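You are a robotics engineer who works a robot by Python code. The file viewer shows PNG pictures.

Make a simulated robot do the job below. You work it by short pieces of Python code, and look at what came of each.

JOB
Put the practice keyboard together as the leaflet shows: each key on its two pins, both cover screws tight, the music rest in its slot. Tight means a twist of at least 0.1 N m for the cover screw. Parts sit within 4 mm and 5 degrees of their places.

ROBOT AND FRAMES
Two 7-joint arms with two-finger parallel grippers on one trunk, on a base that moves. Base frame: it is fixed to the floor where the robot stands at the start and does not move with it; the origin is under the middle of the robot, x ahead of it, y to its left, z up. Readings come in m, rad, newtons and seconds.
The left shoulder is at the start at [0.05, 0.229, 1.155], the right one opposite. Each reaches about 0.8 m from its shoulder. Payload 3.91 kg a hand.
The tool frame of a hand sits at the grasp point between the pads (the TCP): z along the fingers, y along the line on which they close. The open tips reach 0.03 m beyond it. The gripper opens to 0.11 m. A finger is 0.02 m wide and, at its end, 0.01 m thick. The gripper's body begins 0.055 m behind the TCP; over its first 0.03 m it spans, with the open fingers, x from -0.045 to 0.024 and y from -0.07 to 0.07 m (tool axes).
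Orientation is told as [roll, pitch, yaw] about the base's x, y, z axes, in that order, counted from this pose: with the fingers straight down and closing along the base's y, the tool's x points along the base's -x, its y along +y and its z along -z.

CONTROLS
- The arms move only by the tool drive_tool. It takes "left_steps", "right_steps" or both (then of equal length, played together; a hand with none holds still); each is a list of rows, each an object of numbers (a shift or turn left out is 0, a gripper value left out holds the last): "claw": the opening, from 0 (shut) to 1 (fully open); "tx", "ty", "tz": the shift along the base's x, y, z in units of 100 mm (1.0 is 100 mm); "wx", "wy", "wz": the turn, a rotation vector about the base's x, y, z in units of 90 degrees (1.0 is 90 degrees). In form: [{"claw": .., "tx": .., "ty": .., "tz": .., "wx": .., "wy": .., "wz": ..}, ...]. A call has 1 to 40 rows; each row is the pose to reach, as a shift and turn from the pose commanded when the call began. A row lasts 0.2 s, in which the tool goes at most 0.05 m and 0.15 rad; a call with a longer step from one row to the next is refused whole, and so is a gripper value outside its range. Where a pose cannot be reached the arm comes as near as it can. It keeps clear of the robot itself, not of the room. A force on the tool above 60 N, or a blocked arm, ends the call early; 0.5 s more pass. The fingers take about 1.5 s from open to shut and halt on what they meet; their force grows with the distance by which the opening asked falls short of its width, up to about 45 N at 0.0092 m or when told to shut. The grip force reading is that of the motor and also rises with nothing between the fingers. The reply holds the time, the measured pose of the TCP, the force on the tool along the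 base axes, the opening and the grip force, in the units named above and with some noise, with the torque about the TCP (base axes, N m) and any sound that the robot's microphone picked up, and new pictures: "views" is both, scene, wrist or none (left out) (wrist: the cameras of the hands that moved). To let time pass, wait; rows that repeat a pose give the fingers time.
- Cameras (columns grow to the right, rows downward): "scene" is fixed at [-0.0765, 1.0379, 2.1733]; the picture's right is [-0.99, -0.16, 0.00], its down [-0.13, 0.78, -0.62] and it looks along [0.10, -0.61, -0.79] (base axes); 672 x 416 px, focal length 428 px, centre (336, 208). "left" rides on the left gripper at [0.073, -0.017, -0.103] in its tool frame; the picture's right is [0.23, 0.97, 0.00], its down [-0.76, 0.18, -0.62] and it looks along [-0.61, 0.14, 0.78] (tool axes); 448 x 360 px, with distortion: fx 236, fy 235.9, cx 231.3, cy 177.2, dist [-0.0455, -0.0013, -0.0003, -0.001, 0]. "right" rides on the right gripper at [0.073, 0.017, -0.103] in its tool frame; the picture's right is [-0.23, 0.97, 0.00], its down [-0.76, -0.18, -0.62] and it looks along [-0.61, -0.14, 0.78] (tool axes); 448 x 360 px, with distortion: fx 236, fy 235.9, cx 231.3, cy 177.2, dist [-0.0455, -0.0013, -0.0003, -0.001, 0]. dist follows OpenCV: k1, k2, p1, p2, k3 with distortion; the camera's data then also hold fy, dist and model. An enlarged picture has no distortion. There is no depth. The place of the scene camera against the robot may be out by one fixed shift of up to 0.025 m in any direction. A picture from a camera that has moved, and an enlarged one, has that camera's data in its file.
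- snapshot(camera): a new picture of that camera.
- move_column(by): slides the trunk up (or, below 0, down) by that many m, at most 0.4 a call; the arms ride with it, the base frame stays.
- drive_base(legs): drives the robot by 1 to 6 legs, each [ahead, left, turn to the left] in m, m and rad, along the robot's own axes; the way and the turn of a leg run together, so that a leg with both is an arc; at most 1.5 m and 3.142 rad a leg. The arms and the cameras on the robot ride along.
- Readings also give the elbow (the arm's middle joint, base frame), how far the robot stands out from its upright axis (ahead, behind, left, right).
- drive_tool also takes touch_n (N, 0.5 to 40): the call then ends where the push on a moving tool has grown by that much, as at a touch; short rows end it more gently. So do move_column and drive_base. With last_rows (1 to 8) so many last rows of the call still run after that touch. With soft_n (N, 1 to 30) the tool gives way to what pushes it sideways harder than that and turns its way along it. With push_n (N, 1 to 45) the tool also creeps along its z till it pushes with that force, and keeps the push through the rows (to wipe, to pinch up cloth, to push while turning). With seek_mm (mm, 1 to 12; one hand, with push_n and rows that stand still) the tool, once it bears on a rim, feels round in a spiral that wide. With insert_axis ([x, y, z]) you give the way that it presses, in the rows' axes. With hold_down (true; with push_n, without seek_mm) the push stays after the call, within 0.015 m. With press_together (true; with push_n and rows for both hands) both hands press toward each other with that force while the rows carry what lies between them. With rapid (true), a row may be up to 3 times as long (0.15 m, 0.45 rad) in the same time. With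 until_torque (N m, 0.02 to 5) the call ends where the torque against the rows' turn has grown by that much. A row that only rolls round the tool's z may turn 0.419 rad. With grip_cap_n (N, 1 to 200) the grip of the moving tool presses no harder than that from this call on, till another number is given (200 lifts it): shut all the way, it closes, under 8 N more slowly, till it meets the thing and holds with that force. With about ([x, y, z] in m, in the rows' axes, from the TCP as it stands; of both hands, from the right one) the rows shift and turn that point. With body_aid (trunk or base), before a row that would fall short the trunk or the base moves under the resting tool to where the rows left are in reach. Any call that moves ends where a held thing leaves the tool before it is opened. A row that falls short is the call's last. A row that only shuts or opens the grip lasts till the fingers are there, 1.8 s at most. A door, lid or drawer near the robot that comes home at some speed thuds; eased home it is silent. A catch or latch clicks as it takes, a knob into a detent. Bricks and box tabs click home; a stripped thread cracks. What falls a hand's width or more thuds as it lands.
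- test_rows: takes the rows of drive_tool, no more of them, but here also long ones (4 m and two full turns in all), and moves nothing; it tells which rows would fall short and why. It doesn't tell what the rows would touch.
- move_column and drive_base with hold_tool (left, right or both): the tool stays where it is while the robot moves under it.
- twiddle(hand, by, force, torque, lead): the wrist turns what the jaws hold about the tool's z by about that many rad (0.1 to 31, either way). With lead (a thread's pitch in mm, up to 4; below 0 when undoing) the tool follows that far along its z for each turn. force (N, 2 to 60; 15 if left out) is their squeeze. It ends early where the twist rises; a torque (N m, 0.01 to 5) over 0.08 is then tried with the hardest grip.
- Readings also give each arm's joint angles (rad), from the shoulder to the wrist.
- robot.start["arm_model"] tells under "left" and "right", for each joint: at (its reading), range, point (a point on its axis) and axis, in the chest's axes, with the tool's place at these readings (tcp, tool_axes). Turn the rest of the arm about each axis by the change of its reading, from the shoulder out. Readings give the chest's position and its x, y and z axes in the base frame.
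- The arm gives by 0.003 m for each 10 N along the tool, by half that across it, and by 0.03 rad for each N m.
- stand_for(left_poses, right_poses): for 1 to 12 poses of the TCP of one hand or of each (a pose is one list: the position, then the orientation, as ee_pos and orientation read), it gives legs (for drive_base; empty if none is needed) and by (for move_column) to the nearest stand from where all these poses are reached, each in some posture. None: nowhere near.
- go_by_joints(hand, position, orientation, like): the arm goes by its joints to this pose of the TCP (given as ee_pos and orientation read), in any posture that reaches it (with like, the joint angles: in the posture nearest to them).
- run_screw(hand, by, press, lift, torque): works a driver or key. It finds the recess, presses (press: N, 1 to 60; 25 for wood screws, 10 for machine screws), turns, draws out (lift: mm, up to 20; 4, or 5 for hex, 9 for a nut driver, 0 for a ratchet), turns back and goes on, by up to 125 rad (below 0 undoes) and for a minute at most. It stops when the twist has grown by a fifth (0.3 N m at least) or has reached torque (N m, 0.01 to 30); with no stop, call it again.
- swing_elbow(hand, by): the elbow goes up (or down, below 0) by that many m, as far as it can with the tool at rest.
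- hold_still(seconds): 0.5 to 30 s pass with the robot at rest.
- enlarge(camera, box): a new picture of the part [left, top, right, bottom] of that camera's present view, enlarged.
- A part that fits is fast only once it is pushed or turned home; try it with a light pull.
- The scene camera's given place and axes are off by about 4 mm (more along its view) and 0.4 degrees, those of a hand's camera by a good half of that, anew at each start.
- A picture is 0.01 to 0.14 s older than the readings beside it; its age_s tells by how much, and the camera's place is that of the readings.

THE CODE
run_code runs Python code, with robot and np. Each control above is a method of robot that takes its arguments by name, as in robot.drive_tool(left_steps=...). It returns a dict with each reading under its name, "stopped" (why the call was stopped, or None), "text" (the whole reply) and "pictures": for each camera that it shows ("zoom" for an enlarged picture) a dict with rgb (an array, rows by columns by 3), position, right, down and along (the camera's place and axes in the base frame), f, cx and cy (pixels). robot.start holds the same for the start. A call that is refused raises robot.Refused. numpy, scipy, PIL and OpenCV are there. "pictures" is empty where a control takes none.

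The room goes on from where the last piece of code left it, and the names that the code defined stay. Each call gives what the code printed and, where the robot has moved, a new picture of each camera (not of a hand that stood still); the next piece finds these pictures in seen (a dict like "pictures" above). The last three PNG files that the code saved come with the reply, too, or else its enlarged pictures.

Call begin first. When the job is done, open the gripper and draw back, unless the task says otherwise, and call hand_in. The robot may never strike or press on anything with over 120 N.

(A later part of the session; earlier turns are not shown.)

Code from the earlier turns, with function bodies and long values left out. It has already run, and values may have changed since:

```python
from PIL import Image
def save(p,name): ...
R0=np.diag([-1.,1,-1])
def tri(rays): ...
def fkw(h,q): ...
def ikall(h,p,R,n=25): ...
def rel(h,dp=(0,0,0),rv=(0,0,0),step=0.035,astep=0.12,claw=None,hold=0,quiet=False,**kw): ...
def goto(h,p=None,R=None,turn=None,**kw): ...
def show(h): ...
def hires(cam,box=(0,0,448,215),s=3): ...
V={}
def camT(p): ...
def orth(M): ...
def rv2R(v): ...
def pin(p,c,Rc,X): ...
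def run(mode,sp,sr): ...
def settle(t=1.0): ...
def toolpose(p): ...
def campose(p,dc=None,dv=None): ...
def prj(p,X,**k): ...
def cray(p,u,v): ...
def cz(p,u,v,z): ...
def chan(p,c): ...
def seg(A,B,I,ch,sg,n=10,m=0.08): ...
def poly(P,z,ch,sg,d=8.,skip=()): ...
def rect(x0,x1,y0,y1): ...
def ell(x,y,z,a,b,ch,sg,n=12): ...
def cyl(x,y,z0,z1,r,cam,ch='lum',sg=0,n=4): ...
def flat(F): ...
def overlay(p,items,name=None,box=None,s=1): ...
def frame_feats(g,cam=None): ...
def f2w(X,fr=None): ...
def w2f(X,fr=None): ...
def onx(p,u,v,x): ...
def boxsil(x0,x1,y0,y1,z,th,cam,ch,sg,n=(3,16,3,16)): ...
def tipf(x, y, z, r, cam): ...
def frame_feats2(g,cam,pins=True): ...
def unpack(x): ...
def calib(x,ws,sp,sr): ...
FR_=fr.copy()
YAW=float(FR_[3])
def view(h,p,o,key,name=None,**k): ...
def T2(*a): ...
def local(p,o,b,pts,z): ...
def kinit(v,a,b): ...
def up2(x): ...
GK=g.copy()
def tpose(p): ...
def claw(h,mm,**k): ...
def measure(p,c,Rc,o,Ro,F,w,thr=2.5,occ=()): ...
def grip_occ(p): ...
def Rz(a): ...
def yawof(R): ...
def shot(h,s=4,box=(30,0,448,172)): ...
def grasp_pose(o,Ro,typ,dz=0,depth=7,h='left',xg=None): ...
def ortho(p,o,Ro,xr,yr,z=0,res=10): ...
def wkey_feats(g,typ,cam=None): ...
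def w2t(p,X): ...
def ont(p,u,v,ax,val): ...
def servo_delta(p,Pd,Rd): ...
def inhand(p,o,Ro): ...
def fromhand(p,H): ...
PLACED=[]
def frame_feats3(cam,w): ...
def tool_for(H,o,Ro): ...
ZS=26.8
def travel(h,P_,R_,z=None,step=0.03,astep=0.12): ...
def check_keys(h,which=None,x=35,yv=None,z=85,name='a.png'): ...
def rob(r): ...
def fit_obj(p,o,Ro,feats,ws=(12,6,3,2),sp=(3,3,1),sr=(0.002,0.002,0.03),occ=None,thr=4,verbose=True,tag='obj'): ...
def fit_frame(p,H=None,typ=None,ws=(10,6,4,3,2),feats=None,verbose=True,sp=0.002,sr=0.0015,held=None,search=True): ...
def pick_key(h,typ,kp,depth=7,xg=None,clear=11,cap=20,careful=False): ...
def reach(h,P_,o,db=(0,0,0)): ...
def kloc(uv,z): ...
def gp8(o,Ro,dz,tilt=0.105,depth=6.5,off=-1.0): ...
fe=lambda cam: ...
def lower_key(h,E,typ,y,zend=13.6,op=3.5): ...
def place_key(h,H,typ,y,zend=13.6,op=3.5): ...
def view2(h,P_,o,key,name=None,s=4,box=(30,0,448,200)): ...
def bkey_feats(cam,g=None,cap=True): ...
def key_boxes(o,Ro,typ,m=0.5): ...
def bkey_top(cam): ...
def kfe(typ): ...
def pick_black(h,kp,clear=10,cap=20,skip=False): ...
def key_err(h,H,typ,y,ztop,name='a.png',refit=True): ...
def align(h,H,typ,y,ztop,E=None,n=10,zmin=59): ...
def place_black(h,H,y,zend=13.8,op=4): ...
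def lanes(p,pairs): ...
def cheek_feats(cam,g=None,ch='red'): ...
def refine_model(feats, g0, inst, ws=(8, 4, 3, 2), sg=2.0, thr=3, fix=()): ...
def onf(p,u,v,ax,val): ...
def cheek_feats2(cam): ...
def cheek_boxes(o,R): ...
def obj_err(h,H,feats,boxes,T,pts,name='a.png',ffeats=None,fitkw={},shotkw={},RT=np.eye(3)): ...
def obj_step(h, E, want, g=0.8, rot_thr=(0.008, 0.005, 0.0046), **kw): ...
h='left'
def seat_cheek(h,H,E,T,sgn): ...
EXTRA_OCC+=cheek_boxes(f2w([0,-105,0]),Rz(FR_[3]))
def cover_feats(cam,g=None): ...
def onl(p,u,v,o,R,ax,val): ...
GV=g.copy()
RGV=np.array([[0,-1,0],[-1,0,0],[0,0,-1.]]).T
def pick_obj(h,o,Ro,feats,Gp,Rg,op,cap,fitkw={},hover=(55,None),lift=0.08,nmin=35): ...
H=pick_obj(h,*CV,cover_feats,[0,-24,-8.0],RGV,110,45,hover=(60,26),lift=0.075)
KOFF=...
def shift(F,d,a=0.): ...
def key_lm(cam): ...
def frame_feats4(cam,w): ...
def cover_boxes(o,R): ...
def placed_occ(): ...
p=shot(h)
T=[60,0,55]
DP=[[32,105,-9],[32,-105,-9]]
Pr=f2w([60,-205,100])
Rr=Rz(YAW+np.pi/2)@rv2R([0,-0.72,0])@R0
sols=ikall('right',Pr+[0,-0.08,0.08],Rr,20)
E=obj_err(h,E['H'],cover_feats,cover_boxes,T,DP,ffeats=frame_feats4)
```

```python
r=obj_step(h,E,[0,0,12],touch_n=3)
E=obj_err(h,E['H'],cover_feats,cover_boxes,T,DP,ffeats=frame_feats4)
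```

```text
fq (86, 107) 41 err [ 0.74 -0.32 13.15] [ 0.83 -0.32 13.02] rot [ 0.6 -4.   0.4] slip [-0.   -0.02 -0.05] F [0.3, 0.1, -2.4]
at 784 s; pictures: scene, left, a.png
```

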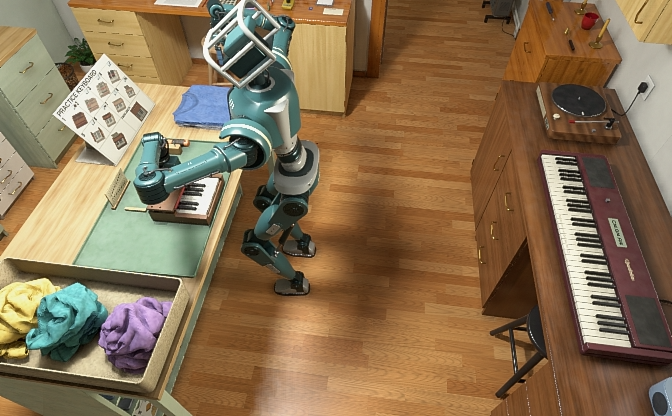

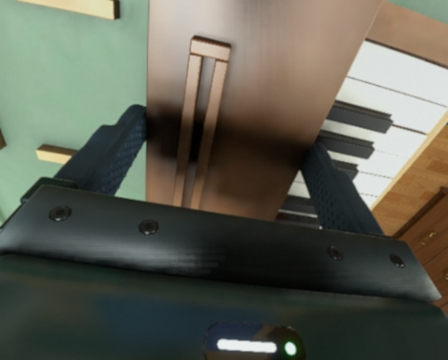

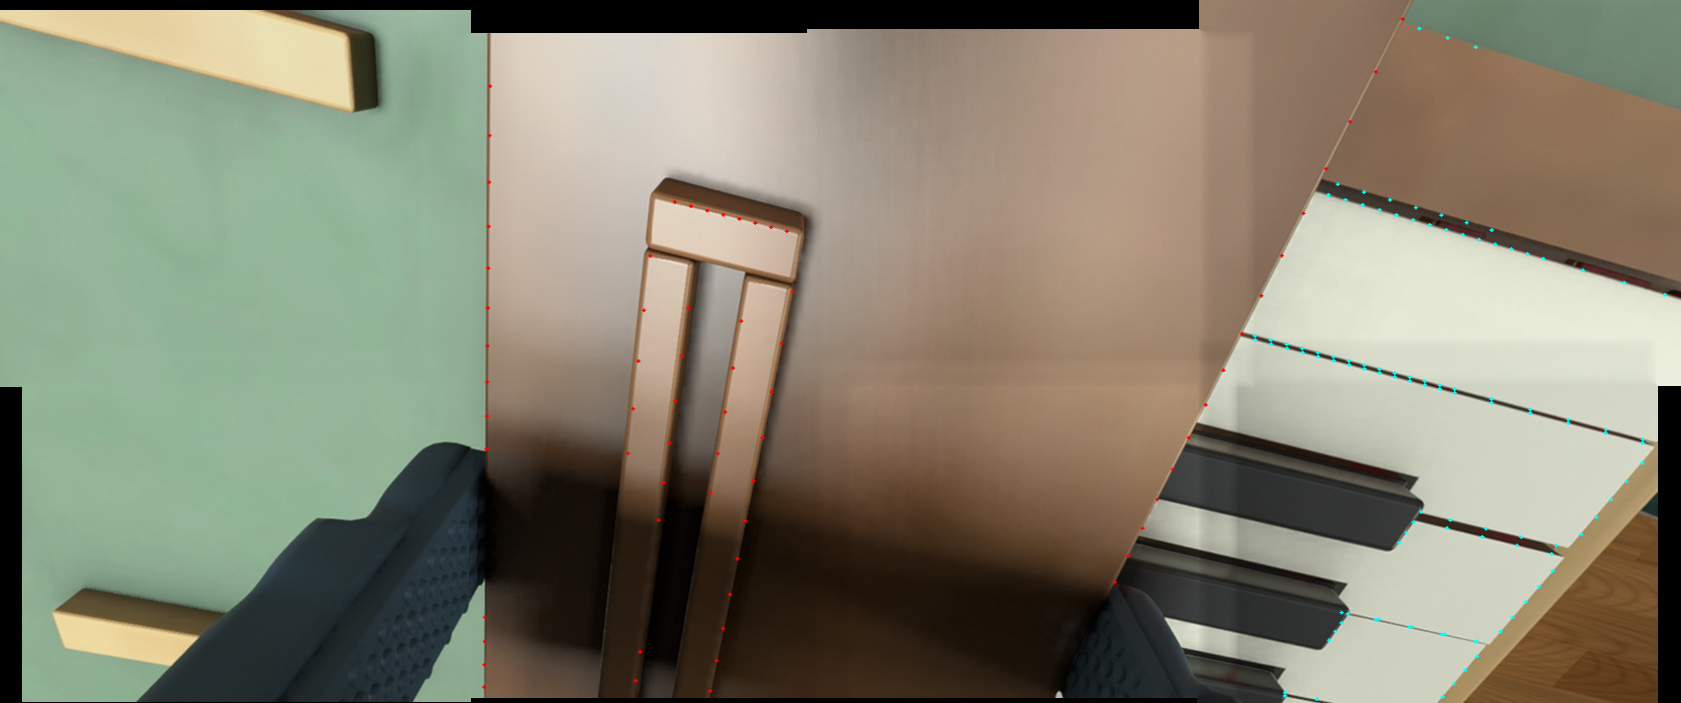

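```python
for z in (10.5,7,4):
    r=obj_step(h,E,[0,0,z],touch_n=3,step=0.001)
    E=obj_err(h,E['H'],cover_feats,cover_boxes,T,DP,ffeats=frame_feats4)
    if r['stopped']: break
show(h)
```

```text
fq (83, 102) 44 err [ 0.   -0.69 10.7 ] [ 0.03 -0.69 10.25] rot [ 2.1 -5.4  0.1] slip [ 0.01  0.01 -0.03] F [-0.7, -0.8, -1.8]
fq (79, 105) 43 err [0.36 0.3  7.2 ] [0.36 0.3  6.7 ] rot [ 2.4 -5.2  0. ] slip [ 0.   -0.   -0.01] F [-0.3, 0.1, -1.9]
fq (69, 110) 42 err [-0.36  0.15  3.87] [-0.54  0.15  3.42] rot [ 2.2  0.4 -0.8] slip [-0.   -0.01 -0.  ] F [1.7, -0.1, -1.2]
left pos [0.7232, 0.0287, 0.9214] ori [0.004, 0.01, 1.627] F [1.7, -0.1, -1.2] M [-0.04, -0.1, 0.0] open 0.0992 grip 44.7 q [1.721, 0.845, -1.92, 2.072, -1.59, 1.307, -0.356]
at 790 s; pictures: scene, left, a.png
```

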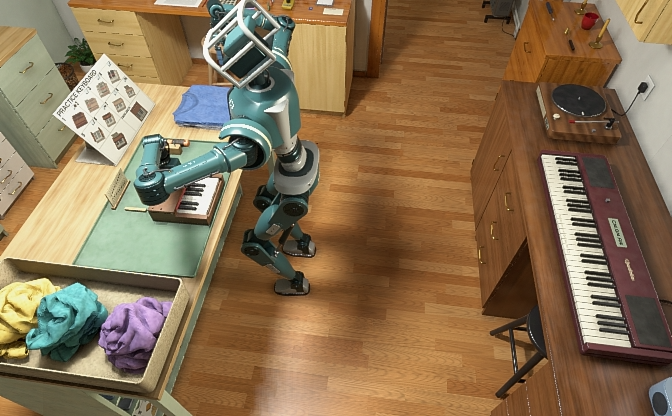

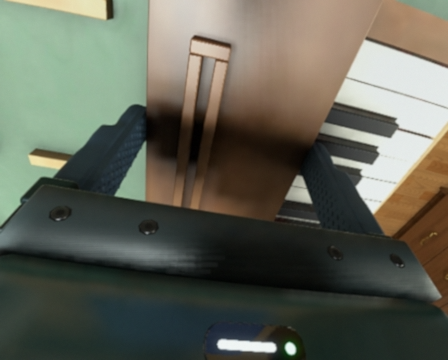

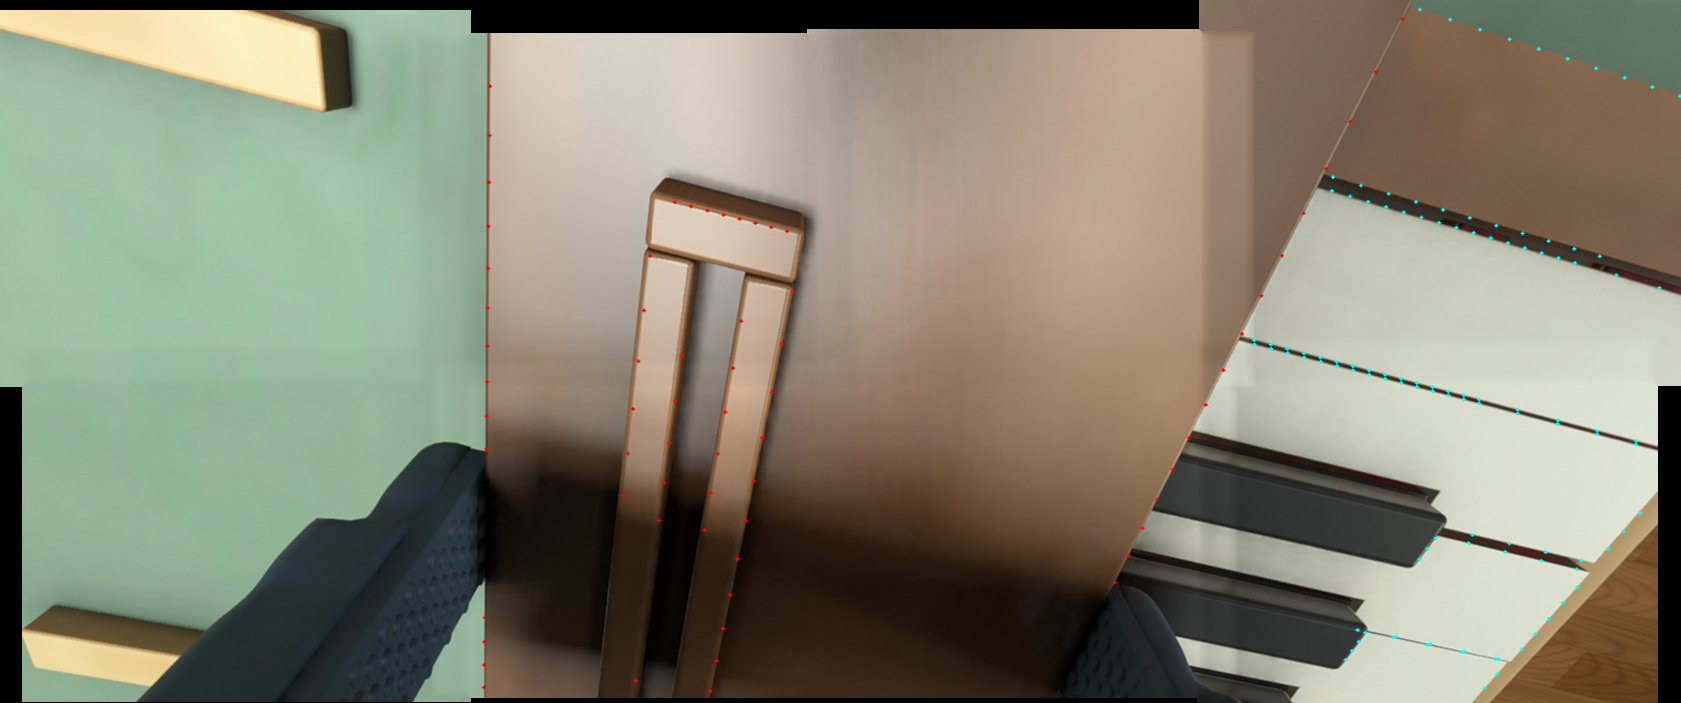

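```python
r=obj_step(h,E,[0,0,-1],touch_n=4,step=0.001); show(h)
E=obj_err(h,E['H'],cover_feats,cover_boxes,T,DP,ffeats=frame_feats4)
r=rel(h,[0,0,-0.003],step=0.0007,touch_n=7); show(h)
E=obj_err(h,E['H'],cover_feats,cover_boxes,T,DP,ffeats=frame_feats4)
```

```text
left pos [0.7241, 0.0286, 0.9179] ori [0.003, 0.006, 1.625] F [-0.2, -0.4, 1.8] M [0.07, -0.08, 0.01] open 0.0992 grip 45.2 q [1.714, 0.84, -1.925, 2.068, -1.6, 1.306, -0.351]
fq (68, 108) 45 err [-0.38  0.12  1.11] [-0.46  0.12 -0.41] rot [ 7.3 -0.  -0.4] slip [ 0.01  0.02 -0.01] F [-1.2, -1.7, 2.3]
STOPPED stopped in row 5 (left hand): the force on the tool changed by as much as was asked; the commanded pose now lies on the row's line, as far along as the tool got
left pos [0.7242, 0.0288, 0.9179] ori [0.004, 0.006, 1.625] F [-0.6, -0.5, -0.1] M [0.12, -0.11, -0.02] open 0.0992 grip 44.0 q [1.714, 0.841, -1.922, 2.068, -1.599, 1.306, -0.353]
fq (68, 108) 55 err [-0.67  0.16  1.21] [-0.17  0.17  0.13] rot [ 5.2 -1.3  2.4] slip [ 0.14  0.07 -0.25] F [0.5, 0.8, -1.0]
at 794 s; pictures: scene, left, a.png
```

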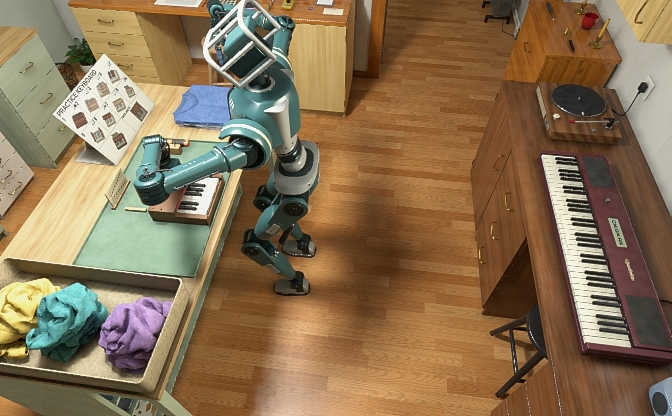

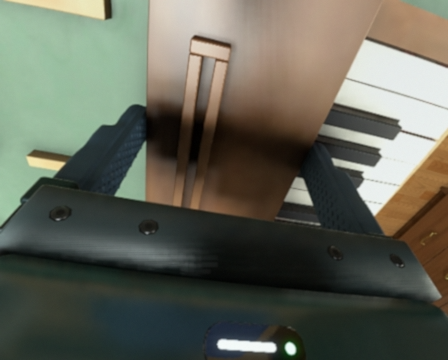

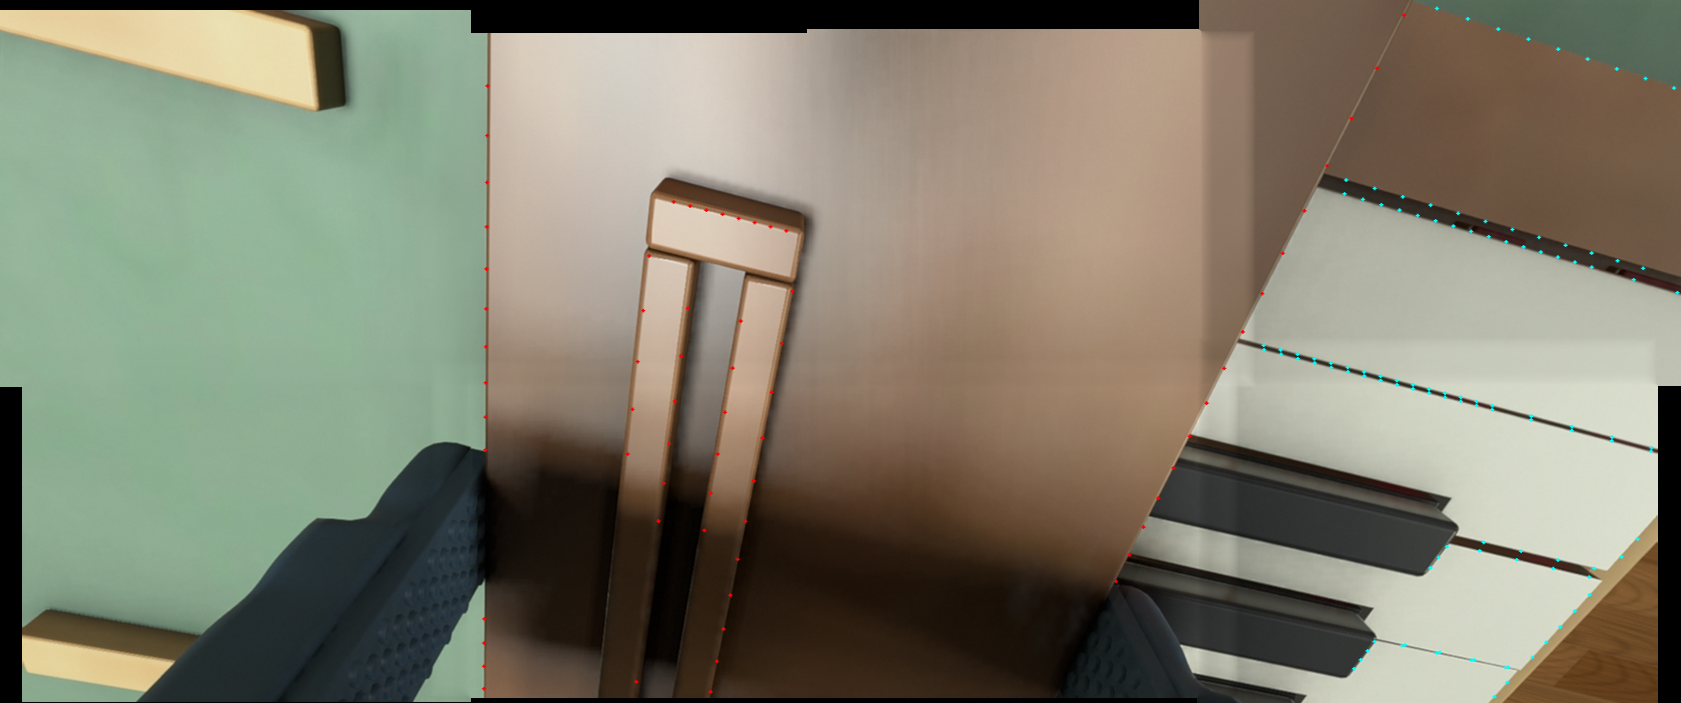

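```python
r=rel(h,[0,0,-0.004],step=0.001,hold=2); show(h); print(r['text'][:600])
E=obj_err(h,E['H'],cover_feats,cover_boxes,T,DP,ffeats=frame_feats4)
r=rel(h,[0,0,0.0035],step=0.001); show(h)
claw(h,110); show(h)
rel(h,[0,0,0.02],step=0.005,touch_n=5); rel(h,[0,0,0.06],step=0.015); show(h)
p=shot(h); save(p,'a.png')
```

```text
left pos [0.7242, 0.0288, 0.9178] ori [0.001, 0.008, 1.624] F [-2.0, 2.0, 9.1] M [0.03, -0.18, 0.04] open 0.0992 grip 45.3 q [1.71, 0.841, -1.922, 2.066, -1.6, 1.306, -0.354]
time: 795.0
left_ee_pos: [0.7242, 0.0288, 0.9178]
left_orientation: [0.001, 0.008, 1.624]
left_ft_force: [-2.0, 2.0, 9.1]
left_mean force: [-1.23, 1.08, 8.54]
left_moment: [0.03, -0.18, 0.04]
left_opening: 0.0992
left_grasp_force: 45.3
left_joint angles: [1.71, 0.841, -1.922, 2.066, -1.6, 1.306, -0.354]
left_elbow: [0.5915, 0.2891, 1.1868]
right_ee_pos: [0.6675, -0.5897, 1.0999]
right_orientation: [0.0, 0.0, 0.046]
right_ft_force: [-1.1, -0.6, -0.1]
right_mean force: [-0.02, -0.23, -0.02]
right_moment: [-0.03, 0.0, 0.02]
right_opening: 0.1102
right_grasp_force: 0.0
right_joint angles: [1.923, 
fq (68, 108) 62 err [-0.76  0.12  0.72] [-0.09  0.13  0.21] rot [ 2.4 -3.4  3.2] slip [0.05 0.02 0.01] F [-0.5, 0.7, 9.6]
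left pos [0.7242, 0.0288, 0.9179] ori [0.001, 0.008, 1.624] F [1.0, -0.4, -0.6] M [0.07, -0.05, -0.01] open 0.0992 grip 45.0 q [1.712, 0.843, -1.92, 2.068, -1.599, 1.306, -0.353]
left pos [0.723, 0.0286, 0.9182] ori [0.003, 0.008, 1.624] F [-0.6, 0.2, -0.1] M [0.01, 0.02, 0.0] open 0.1097 grip 0.1 q [1.71, 0.841, -1.922, 2.068, -1.602, 1.304, -0.353]
left pos [0.7239, 0.0287, 0.9969] ori [0.003, 0.008, 1.624] F [0.0, -0.4, 0.1] M [-0.03, -0.01, 0.01] open 0.1097 grip 0.0 q [1.845, 0.867, -1.801, 2.08, -1.421, 1.463, -0.38]
at 800 s; pictures: scene, left, a.png
```

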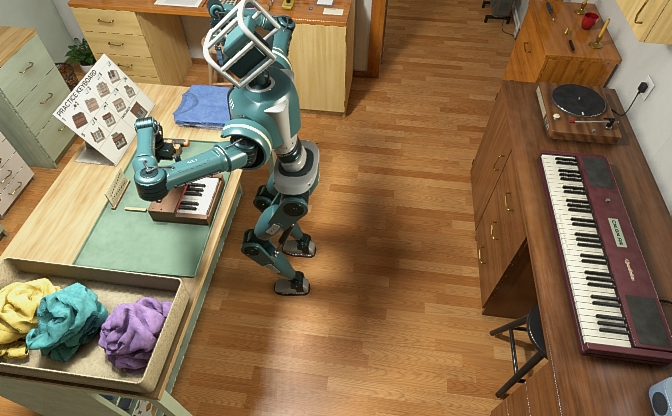

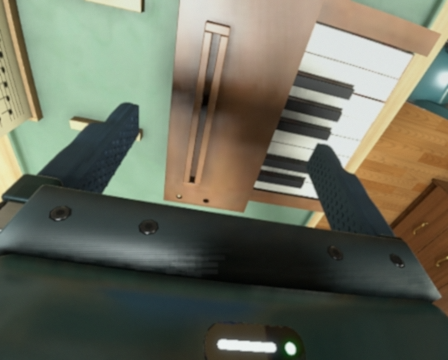

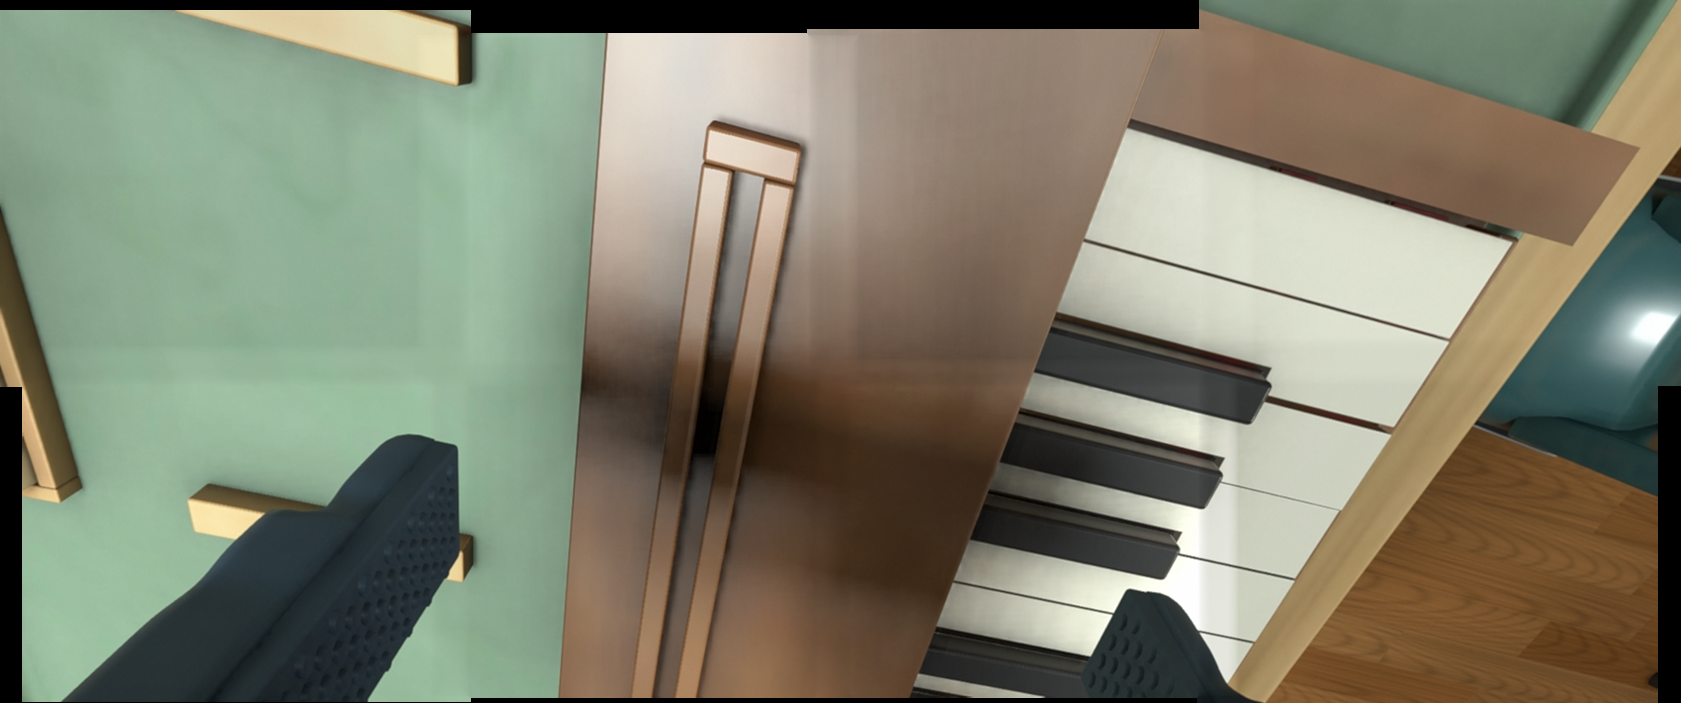

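```python
print(GV, EXTRA_OCC)
p=view2(h,f2w([60,-95,55+29+35]),Rz(YAW)@RGV,'cvR','a.png',box=(30,0,448,200))
```

```text
[-49.75    49.75   114.9828   3.6197  31.9449  11.331   28.3747  75.9711  11.4074  16.7158  23.186   70.924 ] [(array([0.6561, 0.1545, 0.8408]), array([[ 0.9983, -0.0574,  0.    ],
       [ 0.0574,  0.9983,  0.    ],
       [ 0.    ,  0.    ,  1.    ]]), array([-110. ,   -9.5,    0.5]), array([110. ,   9.5,  31.5])), (array([0.6561, 0.1545, 0.8408]), array([[ 0.9983, -0.0574,  0.    ],
       [ 0.0574,  0.9983,  0.    ],
       [ 0.    ,  0.    ,  1.    ]]), array([ 8.5, -9.5,  1. ]), array([110. ,   9.5,  45.5])), (array([ 0.6682, -0.0551,  0.8408]), array([[ 0.9983, -0.0574,  0.    ],
       [ 0.0574,  0.9983,  0.    ],
       [ 0.    ,  0.    ,  1.    ]]), array([-110. ,   -9.5,    0.5]), array([110. ,   9.5,  31.5])), (array([ 0.6682, -0.0551,  0.8408]), array([[ 0.9983, -0.0574,  0.    ],
       [ 0.0574,  0.9983,  0.    ],
       [ 0.    ,  0.    ,  1.    ]]), array([ 8.5, -9.5,  1. ]), array([110. ,   9.5,  45.5]))]
at 802 s; pictures: scene, left, a.png
```

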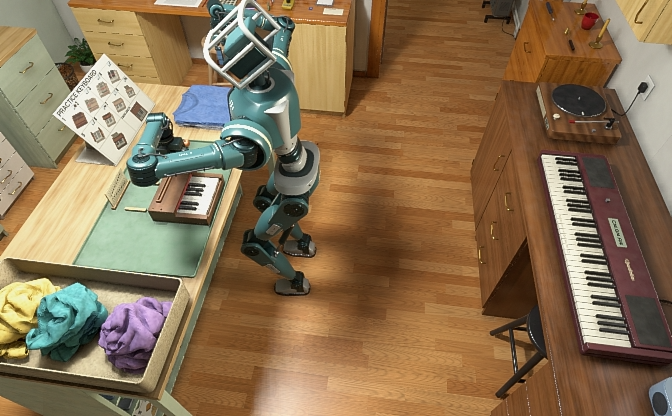

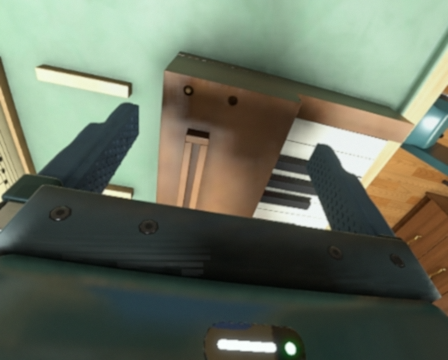

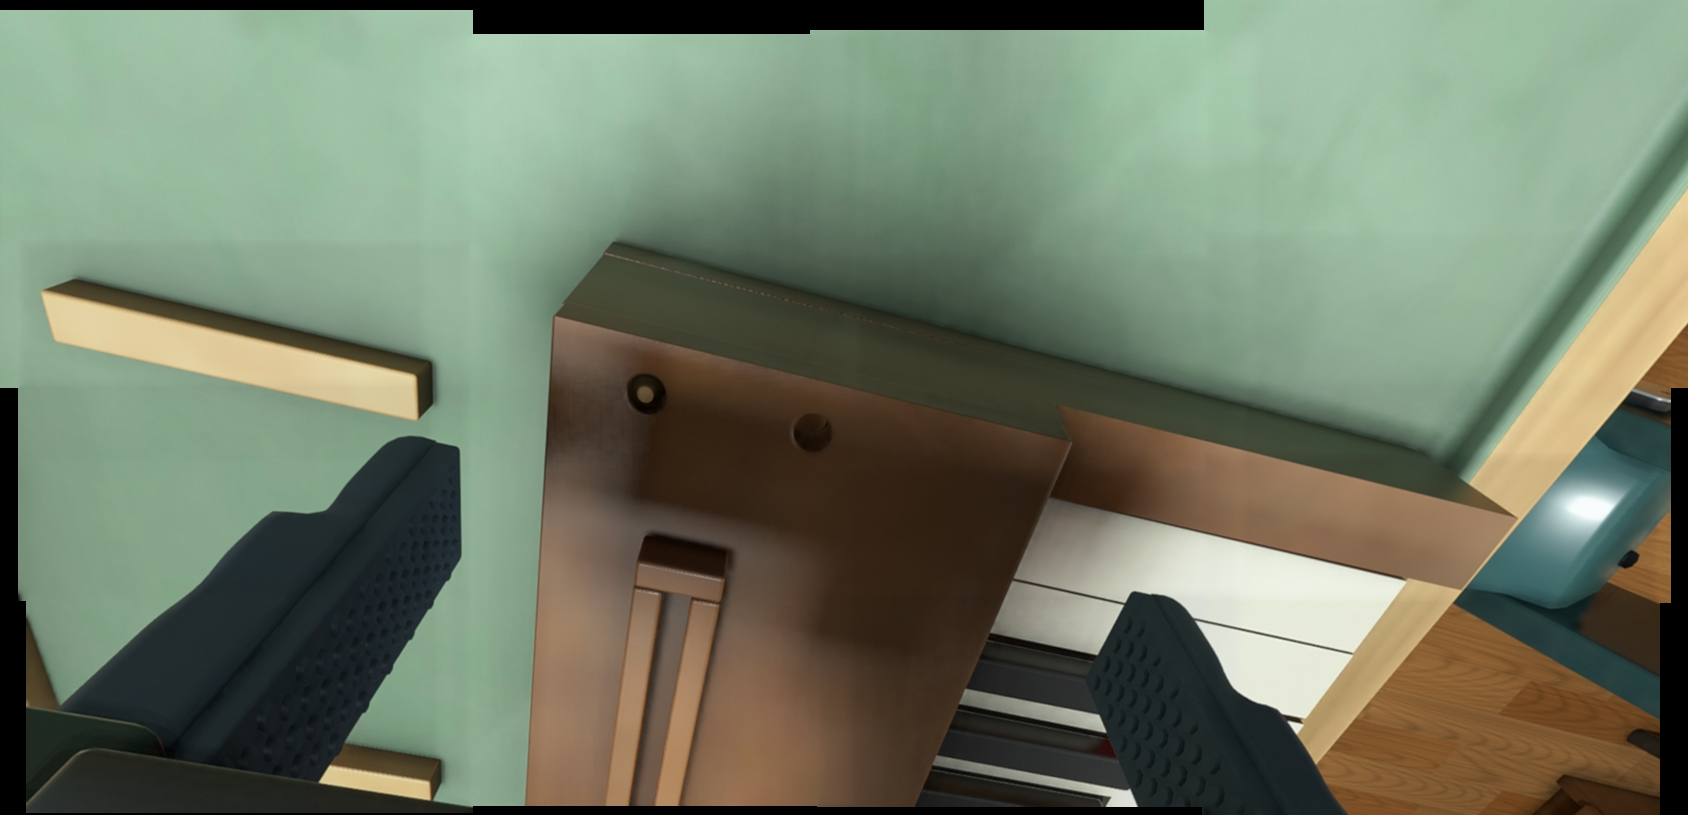

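```python
SA=np.array([0.8152,-0.2013,0.8928]); SB=np.array([0.8585,-0.1986,0.8932])
for nm,P_ in [('A',SA+[0,0,0.025]),('B',SB+[0,0,0.025]),('R',f2w([60,-105,85])),('L',f2w([60,105,85])),('Rup',f2w([60,-105,165])),('Lup',f2w([60,105,165]))]:
    for y in (0,np.pi/2,np.pi):
        print(nm,round(y,2),reach('left',P_,[0,0,YAW+y]))
```

```text
A 0 (array([ 1.58,  0.05, -1.75,  1.32, -1.51,  1.4 , -1.87]), np.float64(0.0), np.float64(0.0))
A 1.57 (array([ 1.58,  0.05, -1.76,  1.32, -1.51,  1.4 , -0.3 ]), np.float64(0.0), np.float64(0.0))
A 3.14 (array([ 1.58,  0.05, -1.76,  1.32, -1.51,  1.4 ,  1.27]), np.float64(0.0), np.float64(0.0))
B 0 (array([ 1.55, -0.02, -1.73,  1.09, -1.51,  1.43, -2.03]), np.float64(0.0), np.float64(0.0))
B 1.57 (array([ 1.56, -0.02, -1.73,  1.09, -1.51,  1.42, -0.46]), np.float64(0.0), np.float64(0.0))
B 3.14 (array([ 1.56, -0.02, -1.73,  1.09, -1.51,  1.42,  1.11]), np.float64(0.0), np.float64(0.0))
R 0 (array([ 1.64,  0.6 , -1.79,  2.  , -1.59,  1.38, -1.74]), np.float64(0.0), np.float64(0.0))
R 1.57 (array([ 1.64,  0.6 , -1.79,  2.  , -1.59,  1.38, -0.17]), np.float64(0.0), np.float64(0.0))
R 3.14 (array([ 1.64,  0.6 , -1.79,  2.  , -1.59,  1.38,  1.4 ]), np.float64(0.0), np.float64(0.0))
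L 0 (array([ 1.47,  1.24, -1.6 ,  2.06, -1.66,  1.48, -2.31]), np.float64(0.0), np.float64(0.0))
L 1.57 (array([ 1.45,  1.24, -1.58,  2.06, -1.66,  1.48, -0.74]), np.float64(0.0), np.float64(0.0))
L 3.14 (array([ 1.45,  1.24, -1.58,  2.06, -1.66,  1.48,  0.83]), np.float64(0.0), np.float64(0.0))
Rup 0 (array([ 1.86,  0.6 , -1.78,  2.  , -1.37,  1.44, -1.77]), np.float64(0.0), np.float64(0.0))
Rup 1.57 (array([ 1.87,  0.6 , -1.78,  2.  , -1.36,  1.43, -0.21]), np.float64(0.0), np.float64(0.0))
Rup 3.14 (array([ 1.87,  0.6 , -1.79,  2.  , -1.36,  1.43,  1.36]), np.float64(0.0), np.float64(0.0))
Lup 0 (array([ 1.76,  1.24, -1.66,  2.06, -1.48,  1.62, -2.32]), np.float64(0.0), np.float64(0.0))
Lup 1.57 (array([ 1.77,  1.24, -1.67,  2.06, -1.47,  1.62, -0.75]), np.float64(0.0), np.float64(0.0))
Lup 3.14 (array([ 1.77,  1.24, -1.67,  2.06, -1.47,  1.62,  0.82]), np.float64(0.0), np.float64(0.0))
at 802 s; pictures: none, as the robot has not moved
```

```python
rel(h,[0,0,0.04],step=0.02)
Mid=(SA+SB)/2
goto(h,[Mid[0],Mid[1],1.0],Rz(YAW)@RGV)
p=view2(h,Mid+[0,0.0,0.029+0.03],Rz(YAW)@RGV,'s1','a.png',s=6,box=(130,40,360,170))
p=view2(h,Mid+[0,-0.04,0.029+0.03],Rz(YAW)@RGV,'s2','b.png',s=6,box=(130,70,360,200))
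p=view2(h,Mid+[0,0.04,0.029+0.03],Rz(YAW)@RGV,'s3','c.png',s=6,box=(130,0,360,130))
```

```text
at 810 s; pictures: scene, left, a.png, b.png, c.png
```

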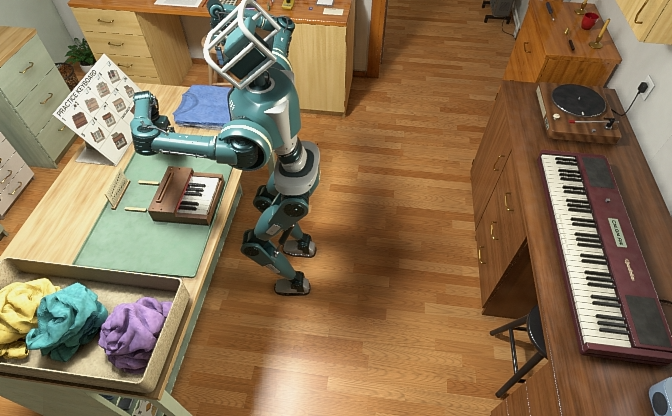

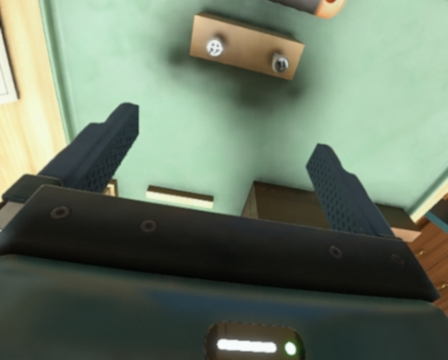

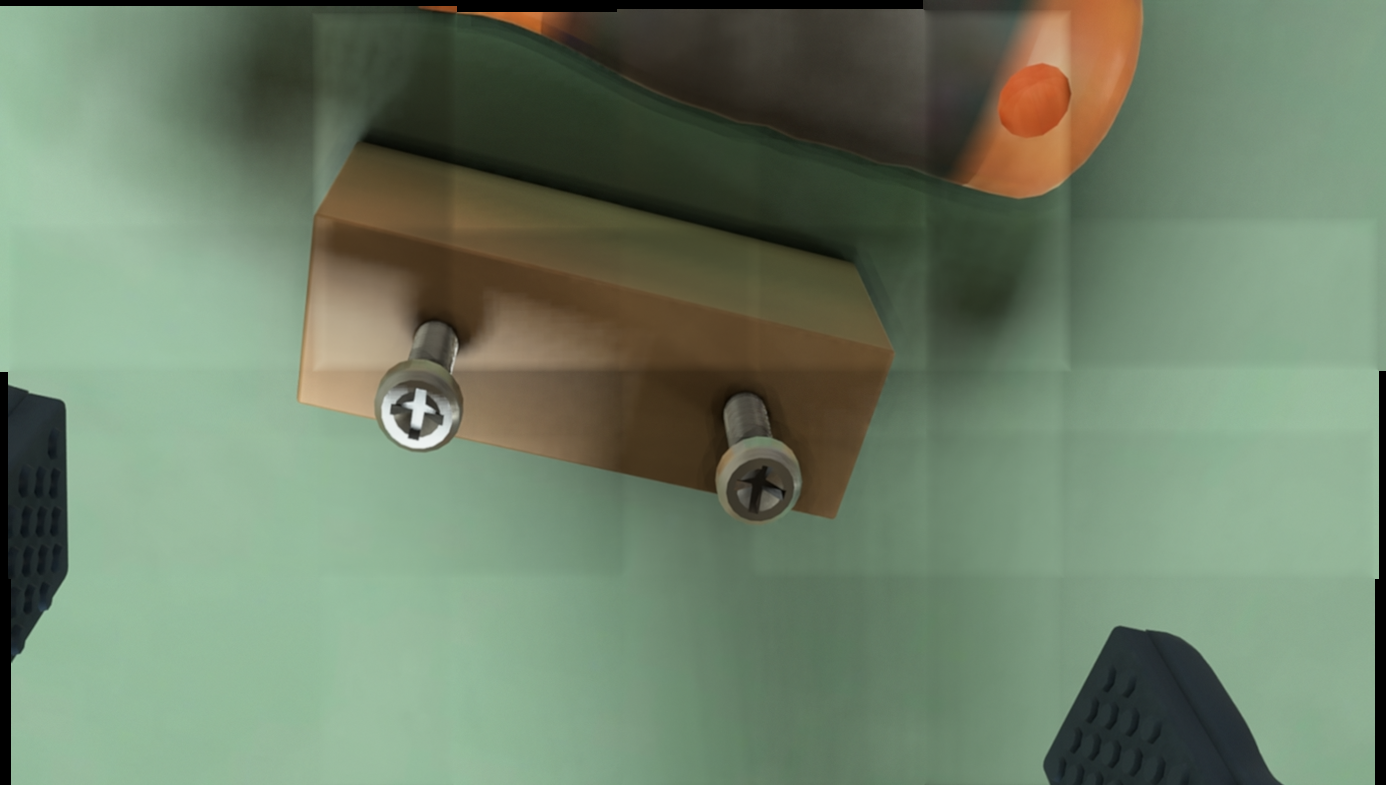

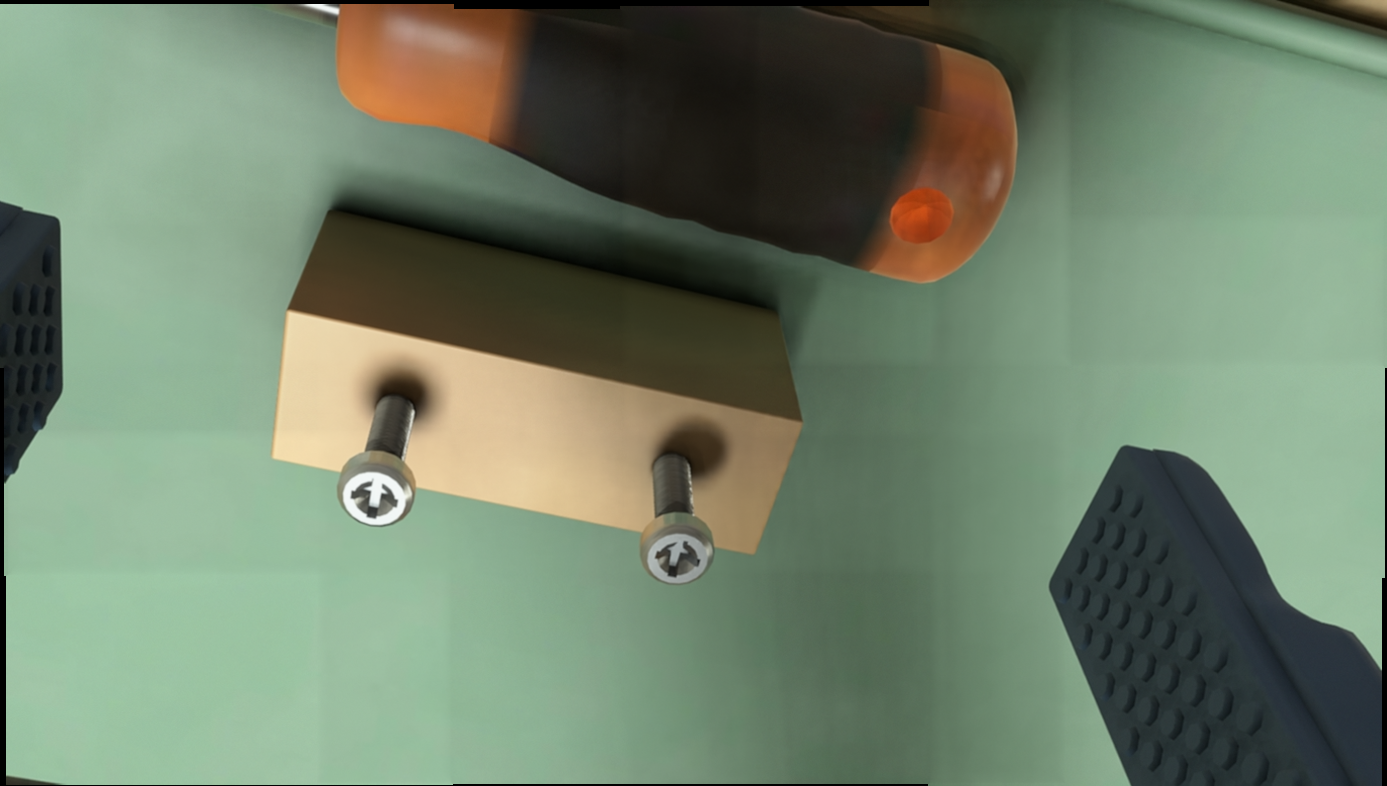

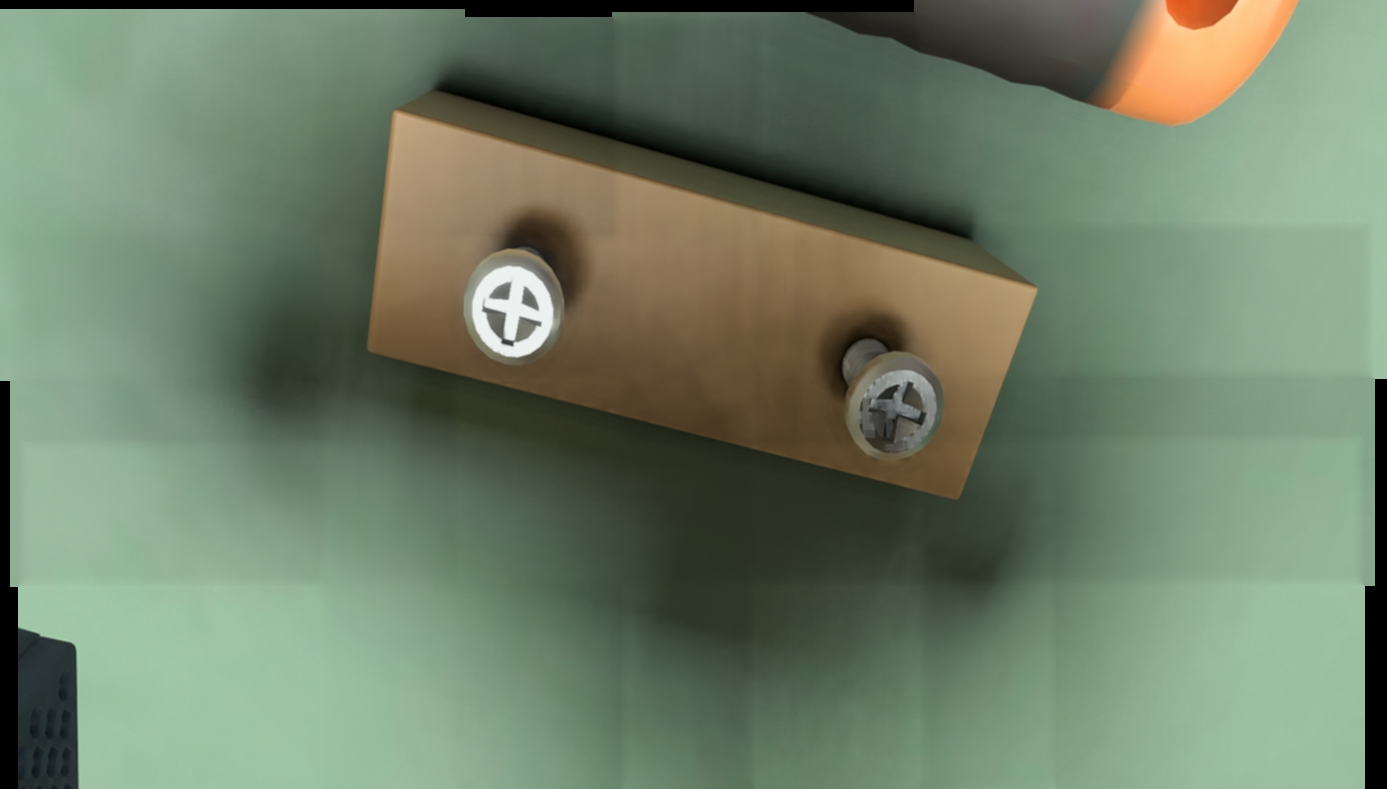

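```python
SB,e=T2('s1',(419,413),'s2',(375,496),'s3',(512,311)); print(SB,e)
SA,e=T2('s1',(758,489),'s2',(677,559),'s3',(894,410)); print(SA,e)
BK=[]
for a,b,c in [((316,215),(288,311),(394,111)),((893,351),(802,422),(1037,288)),((835,518),(755,554),(958,499)),((298,401),(272,458),(367,350))]:
    X,e=T2('s1',a,'s2',b,'s3',c); BK.append(X); print(X,e)
def circ(c,r,n=40): 
    t=np.linspace(0,2*np.pi,n,endpoint=False); return np.array(c)+np.c_[r*np.cos(t),r*np.sin(t),0*t]
ims=[]
for k in ('s1','s2','s3'):
    p=V[k]; row=[]
    for S in (SB,SA):
        u,v=prj(p,S[None])[0]
        row.append(overlay(p,[(prj(p,circ(S,0.0042)),(255,0,0)),(prj(p,circ(S-[0,0,0.001],0.00525)),(0,255,0)),(prj(p,circ(S-[0,0,0.0055],0.00525)),(0,0,255)),(prj(p,circ([S[0],S[1],np.mean(BK,0)[2]],0.003)),(255,255,0))],box=(u-70,v-120,u+70,v+60),s=3)[:540,:420])
    ims.append(np.vstack(row))
Image.fromarray(np.hstack(ims)).save('a.png')
```

```text
[ 0.8579 -0.1986  0.8898] [1.1 0.5 0.6]
[ 0.8142 -0.2014  0.8908] [0.9 0.1 0.8]
[ 0.8765 -0.2103  0.8646] [1.  0.5 0.5]
[ 0.7968 -0.2151  0.8648] [0.8 0.3 0.5]
[ 0.795  -0.1894  0.8648] [0.9 0.2 0.7]
[ 0.8751 -0.1849  0.8651] [1.1 0.5 0.5]
at 810 s; pictures: a.png
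```

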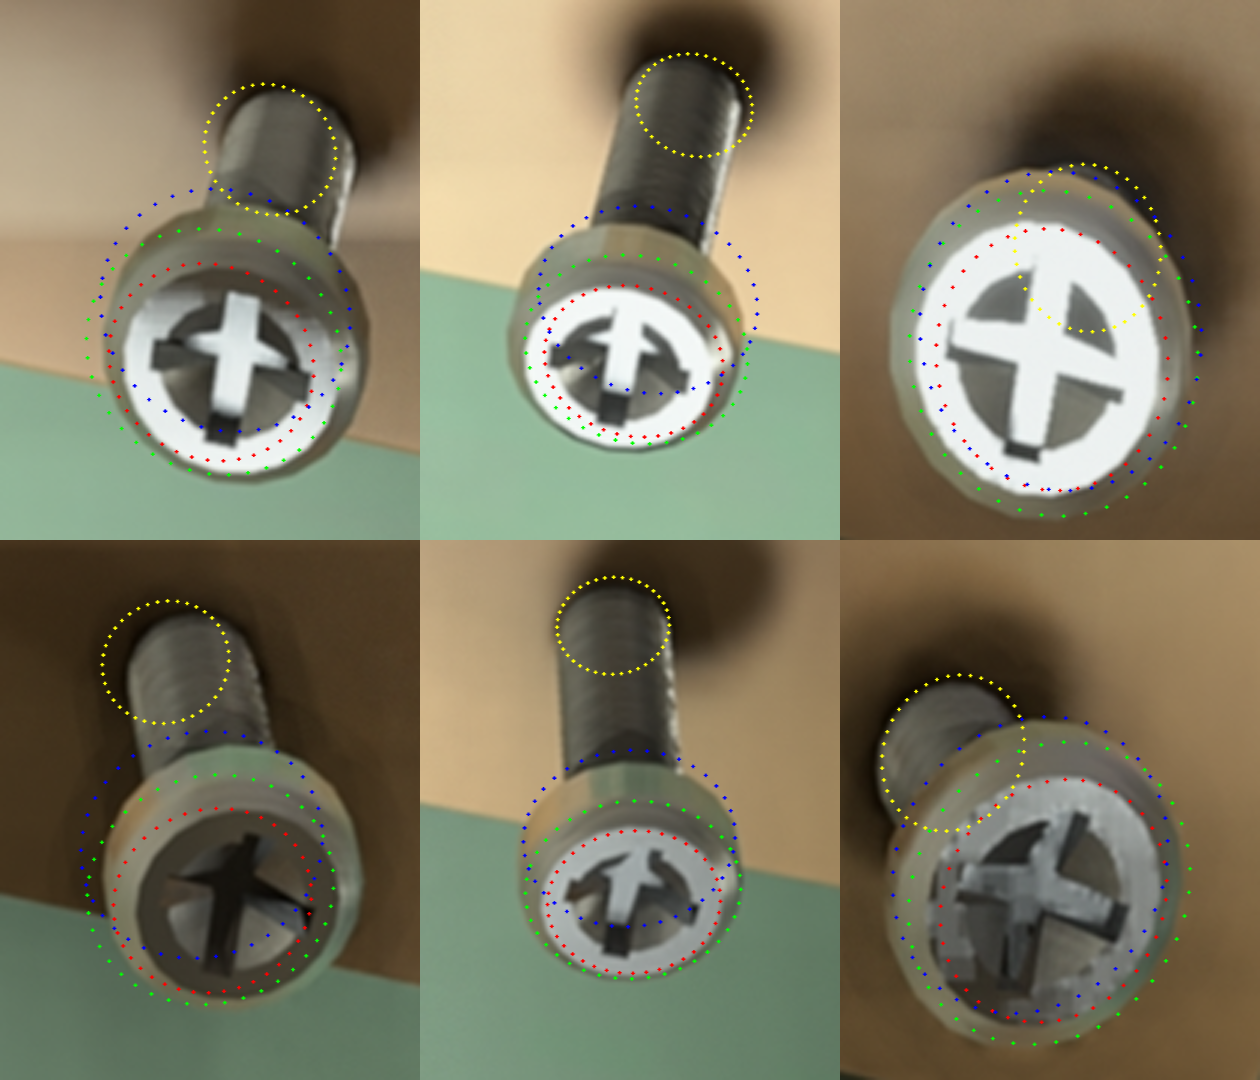

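```python
BL,BW,BH=40.0,12.9,40.0
def block_feats(cam):
    F=[seg([-BL,-BW,0],[BL,-BW,0],[0,1,0],'rgb',0,24,.04),seg([-BL,BW,0],[BL,BW,0],[0,-1,0],'rgb',0,24,.04),seg([-BL,-BW,0],[-BL,BW,0],[1,0,0],'rgb',0,12),seg([BL,-BW,0],[BL,BW,0],[-1,0,0],'rgb',0,12)]
    if cam[1]<-BW-5:
        F+=[seg([-BL,-BW,-BH],[BL,-BW,-BH],[0,0,1],'rgb',0,12,.04),seg([-BL,-BW,0],[-BL,-BW,-BH],[1,0,0],'rgb',0,8),seg([BL,-BW,0],[BL,-BW,-BH],[-1,0,0],'rgb',0,8)]
    return F
BO=np.mean(BK,0); BO[2]=0.8665; BR=Rz(np.arctan2(*(BK[0]+BK[3]-BK[1]-BK[2])[1::-1]))
fits={}
for k in ('s1','s2','s3'):
    p=V[k]; o,Ro=fit_obj(p,BO,BR,block_feats,ws=(25,12,6,3,2),sp=(3,3,3),sr=(0.003,0.003,0.02),thr=2); fits[k]=(o,Ro); print(o,yawof(Ro))
overlay(V['s1'],[(V['s1']['pts_obj'],(255,0,0))],'a.png')
def tri_local(obs):
    rays=[]
    for k,uv in obs:
        c,d=cray(V[k],*uv); o,Ro=fits[k]; rays.append(((c-o)@Ro,d@Ro))
    X,e=tri(rays); return X*1000,np.round(np.array(e)*1000,2)
print(tri_local([('s1',(419,413)),('s2',(375,496)),('s3',(512,311))]))
print(tri_local([('s1',(758,489)),('s2',(677,559)),('s3',(894,410))]))
```

```text
obj fit n 96 inl 80 med 0.24 d [-0.8  -0.39 -1.08  3.75  0.55 -1.32]
[ 0.8351 -0.2003  0.8654] 0.05700736729418477
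obj fit n 95 inl 89 med 0.18 d [ 0.52 -0.49 -0.62 -0.61 -2.15 -2.49]
[ 0.8364 -0.2004  0.8659] 0.055837857085241006
obj fit n 97 inl 90 med 0.16 d [ 0.64  0.04 -1.45 -3.21  1.38  0.3 ]
[ 0.8365 -0.1998  0.8651] 0.058616991376170255
(array([21.9681, -0.1181, 25.0797]), array([0.28, 0.2 , 0.1 ]))
(array([-21.6897,  -0.3027,  26.0297]), array([0.17, 0.18, 0.15]))
at 810 s; pictures: a.png
```

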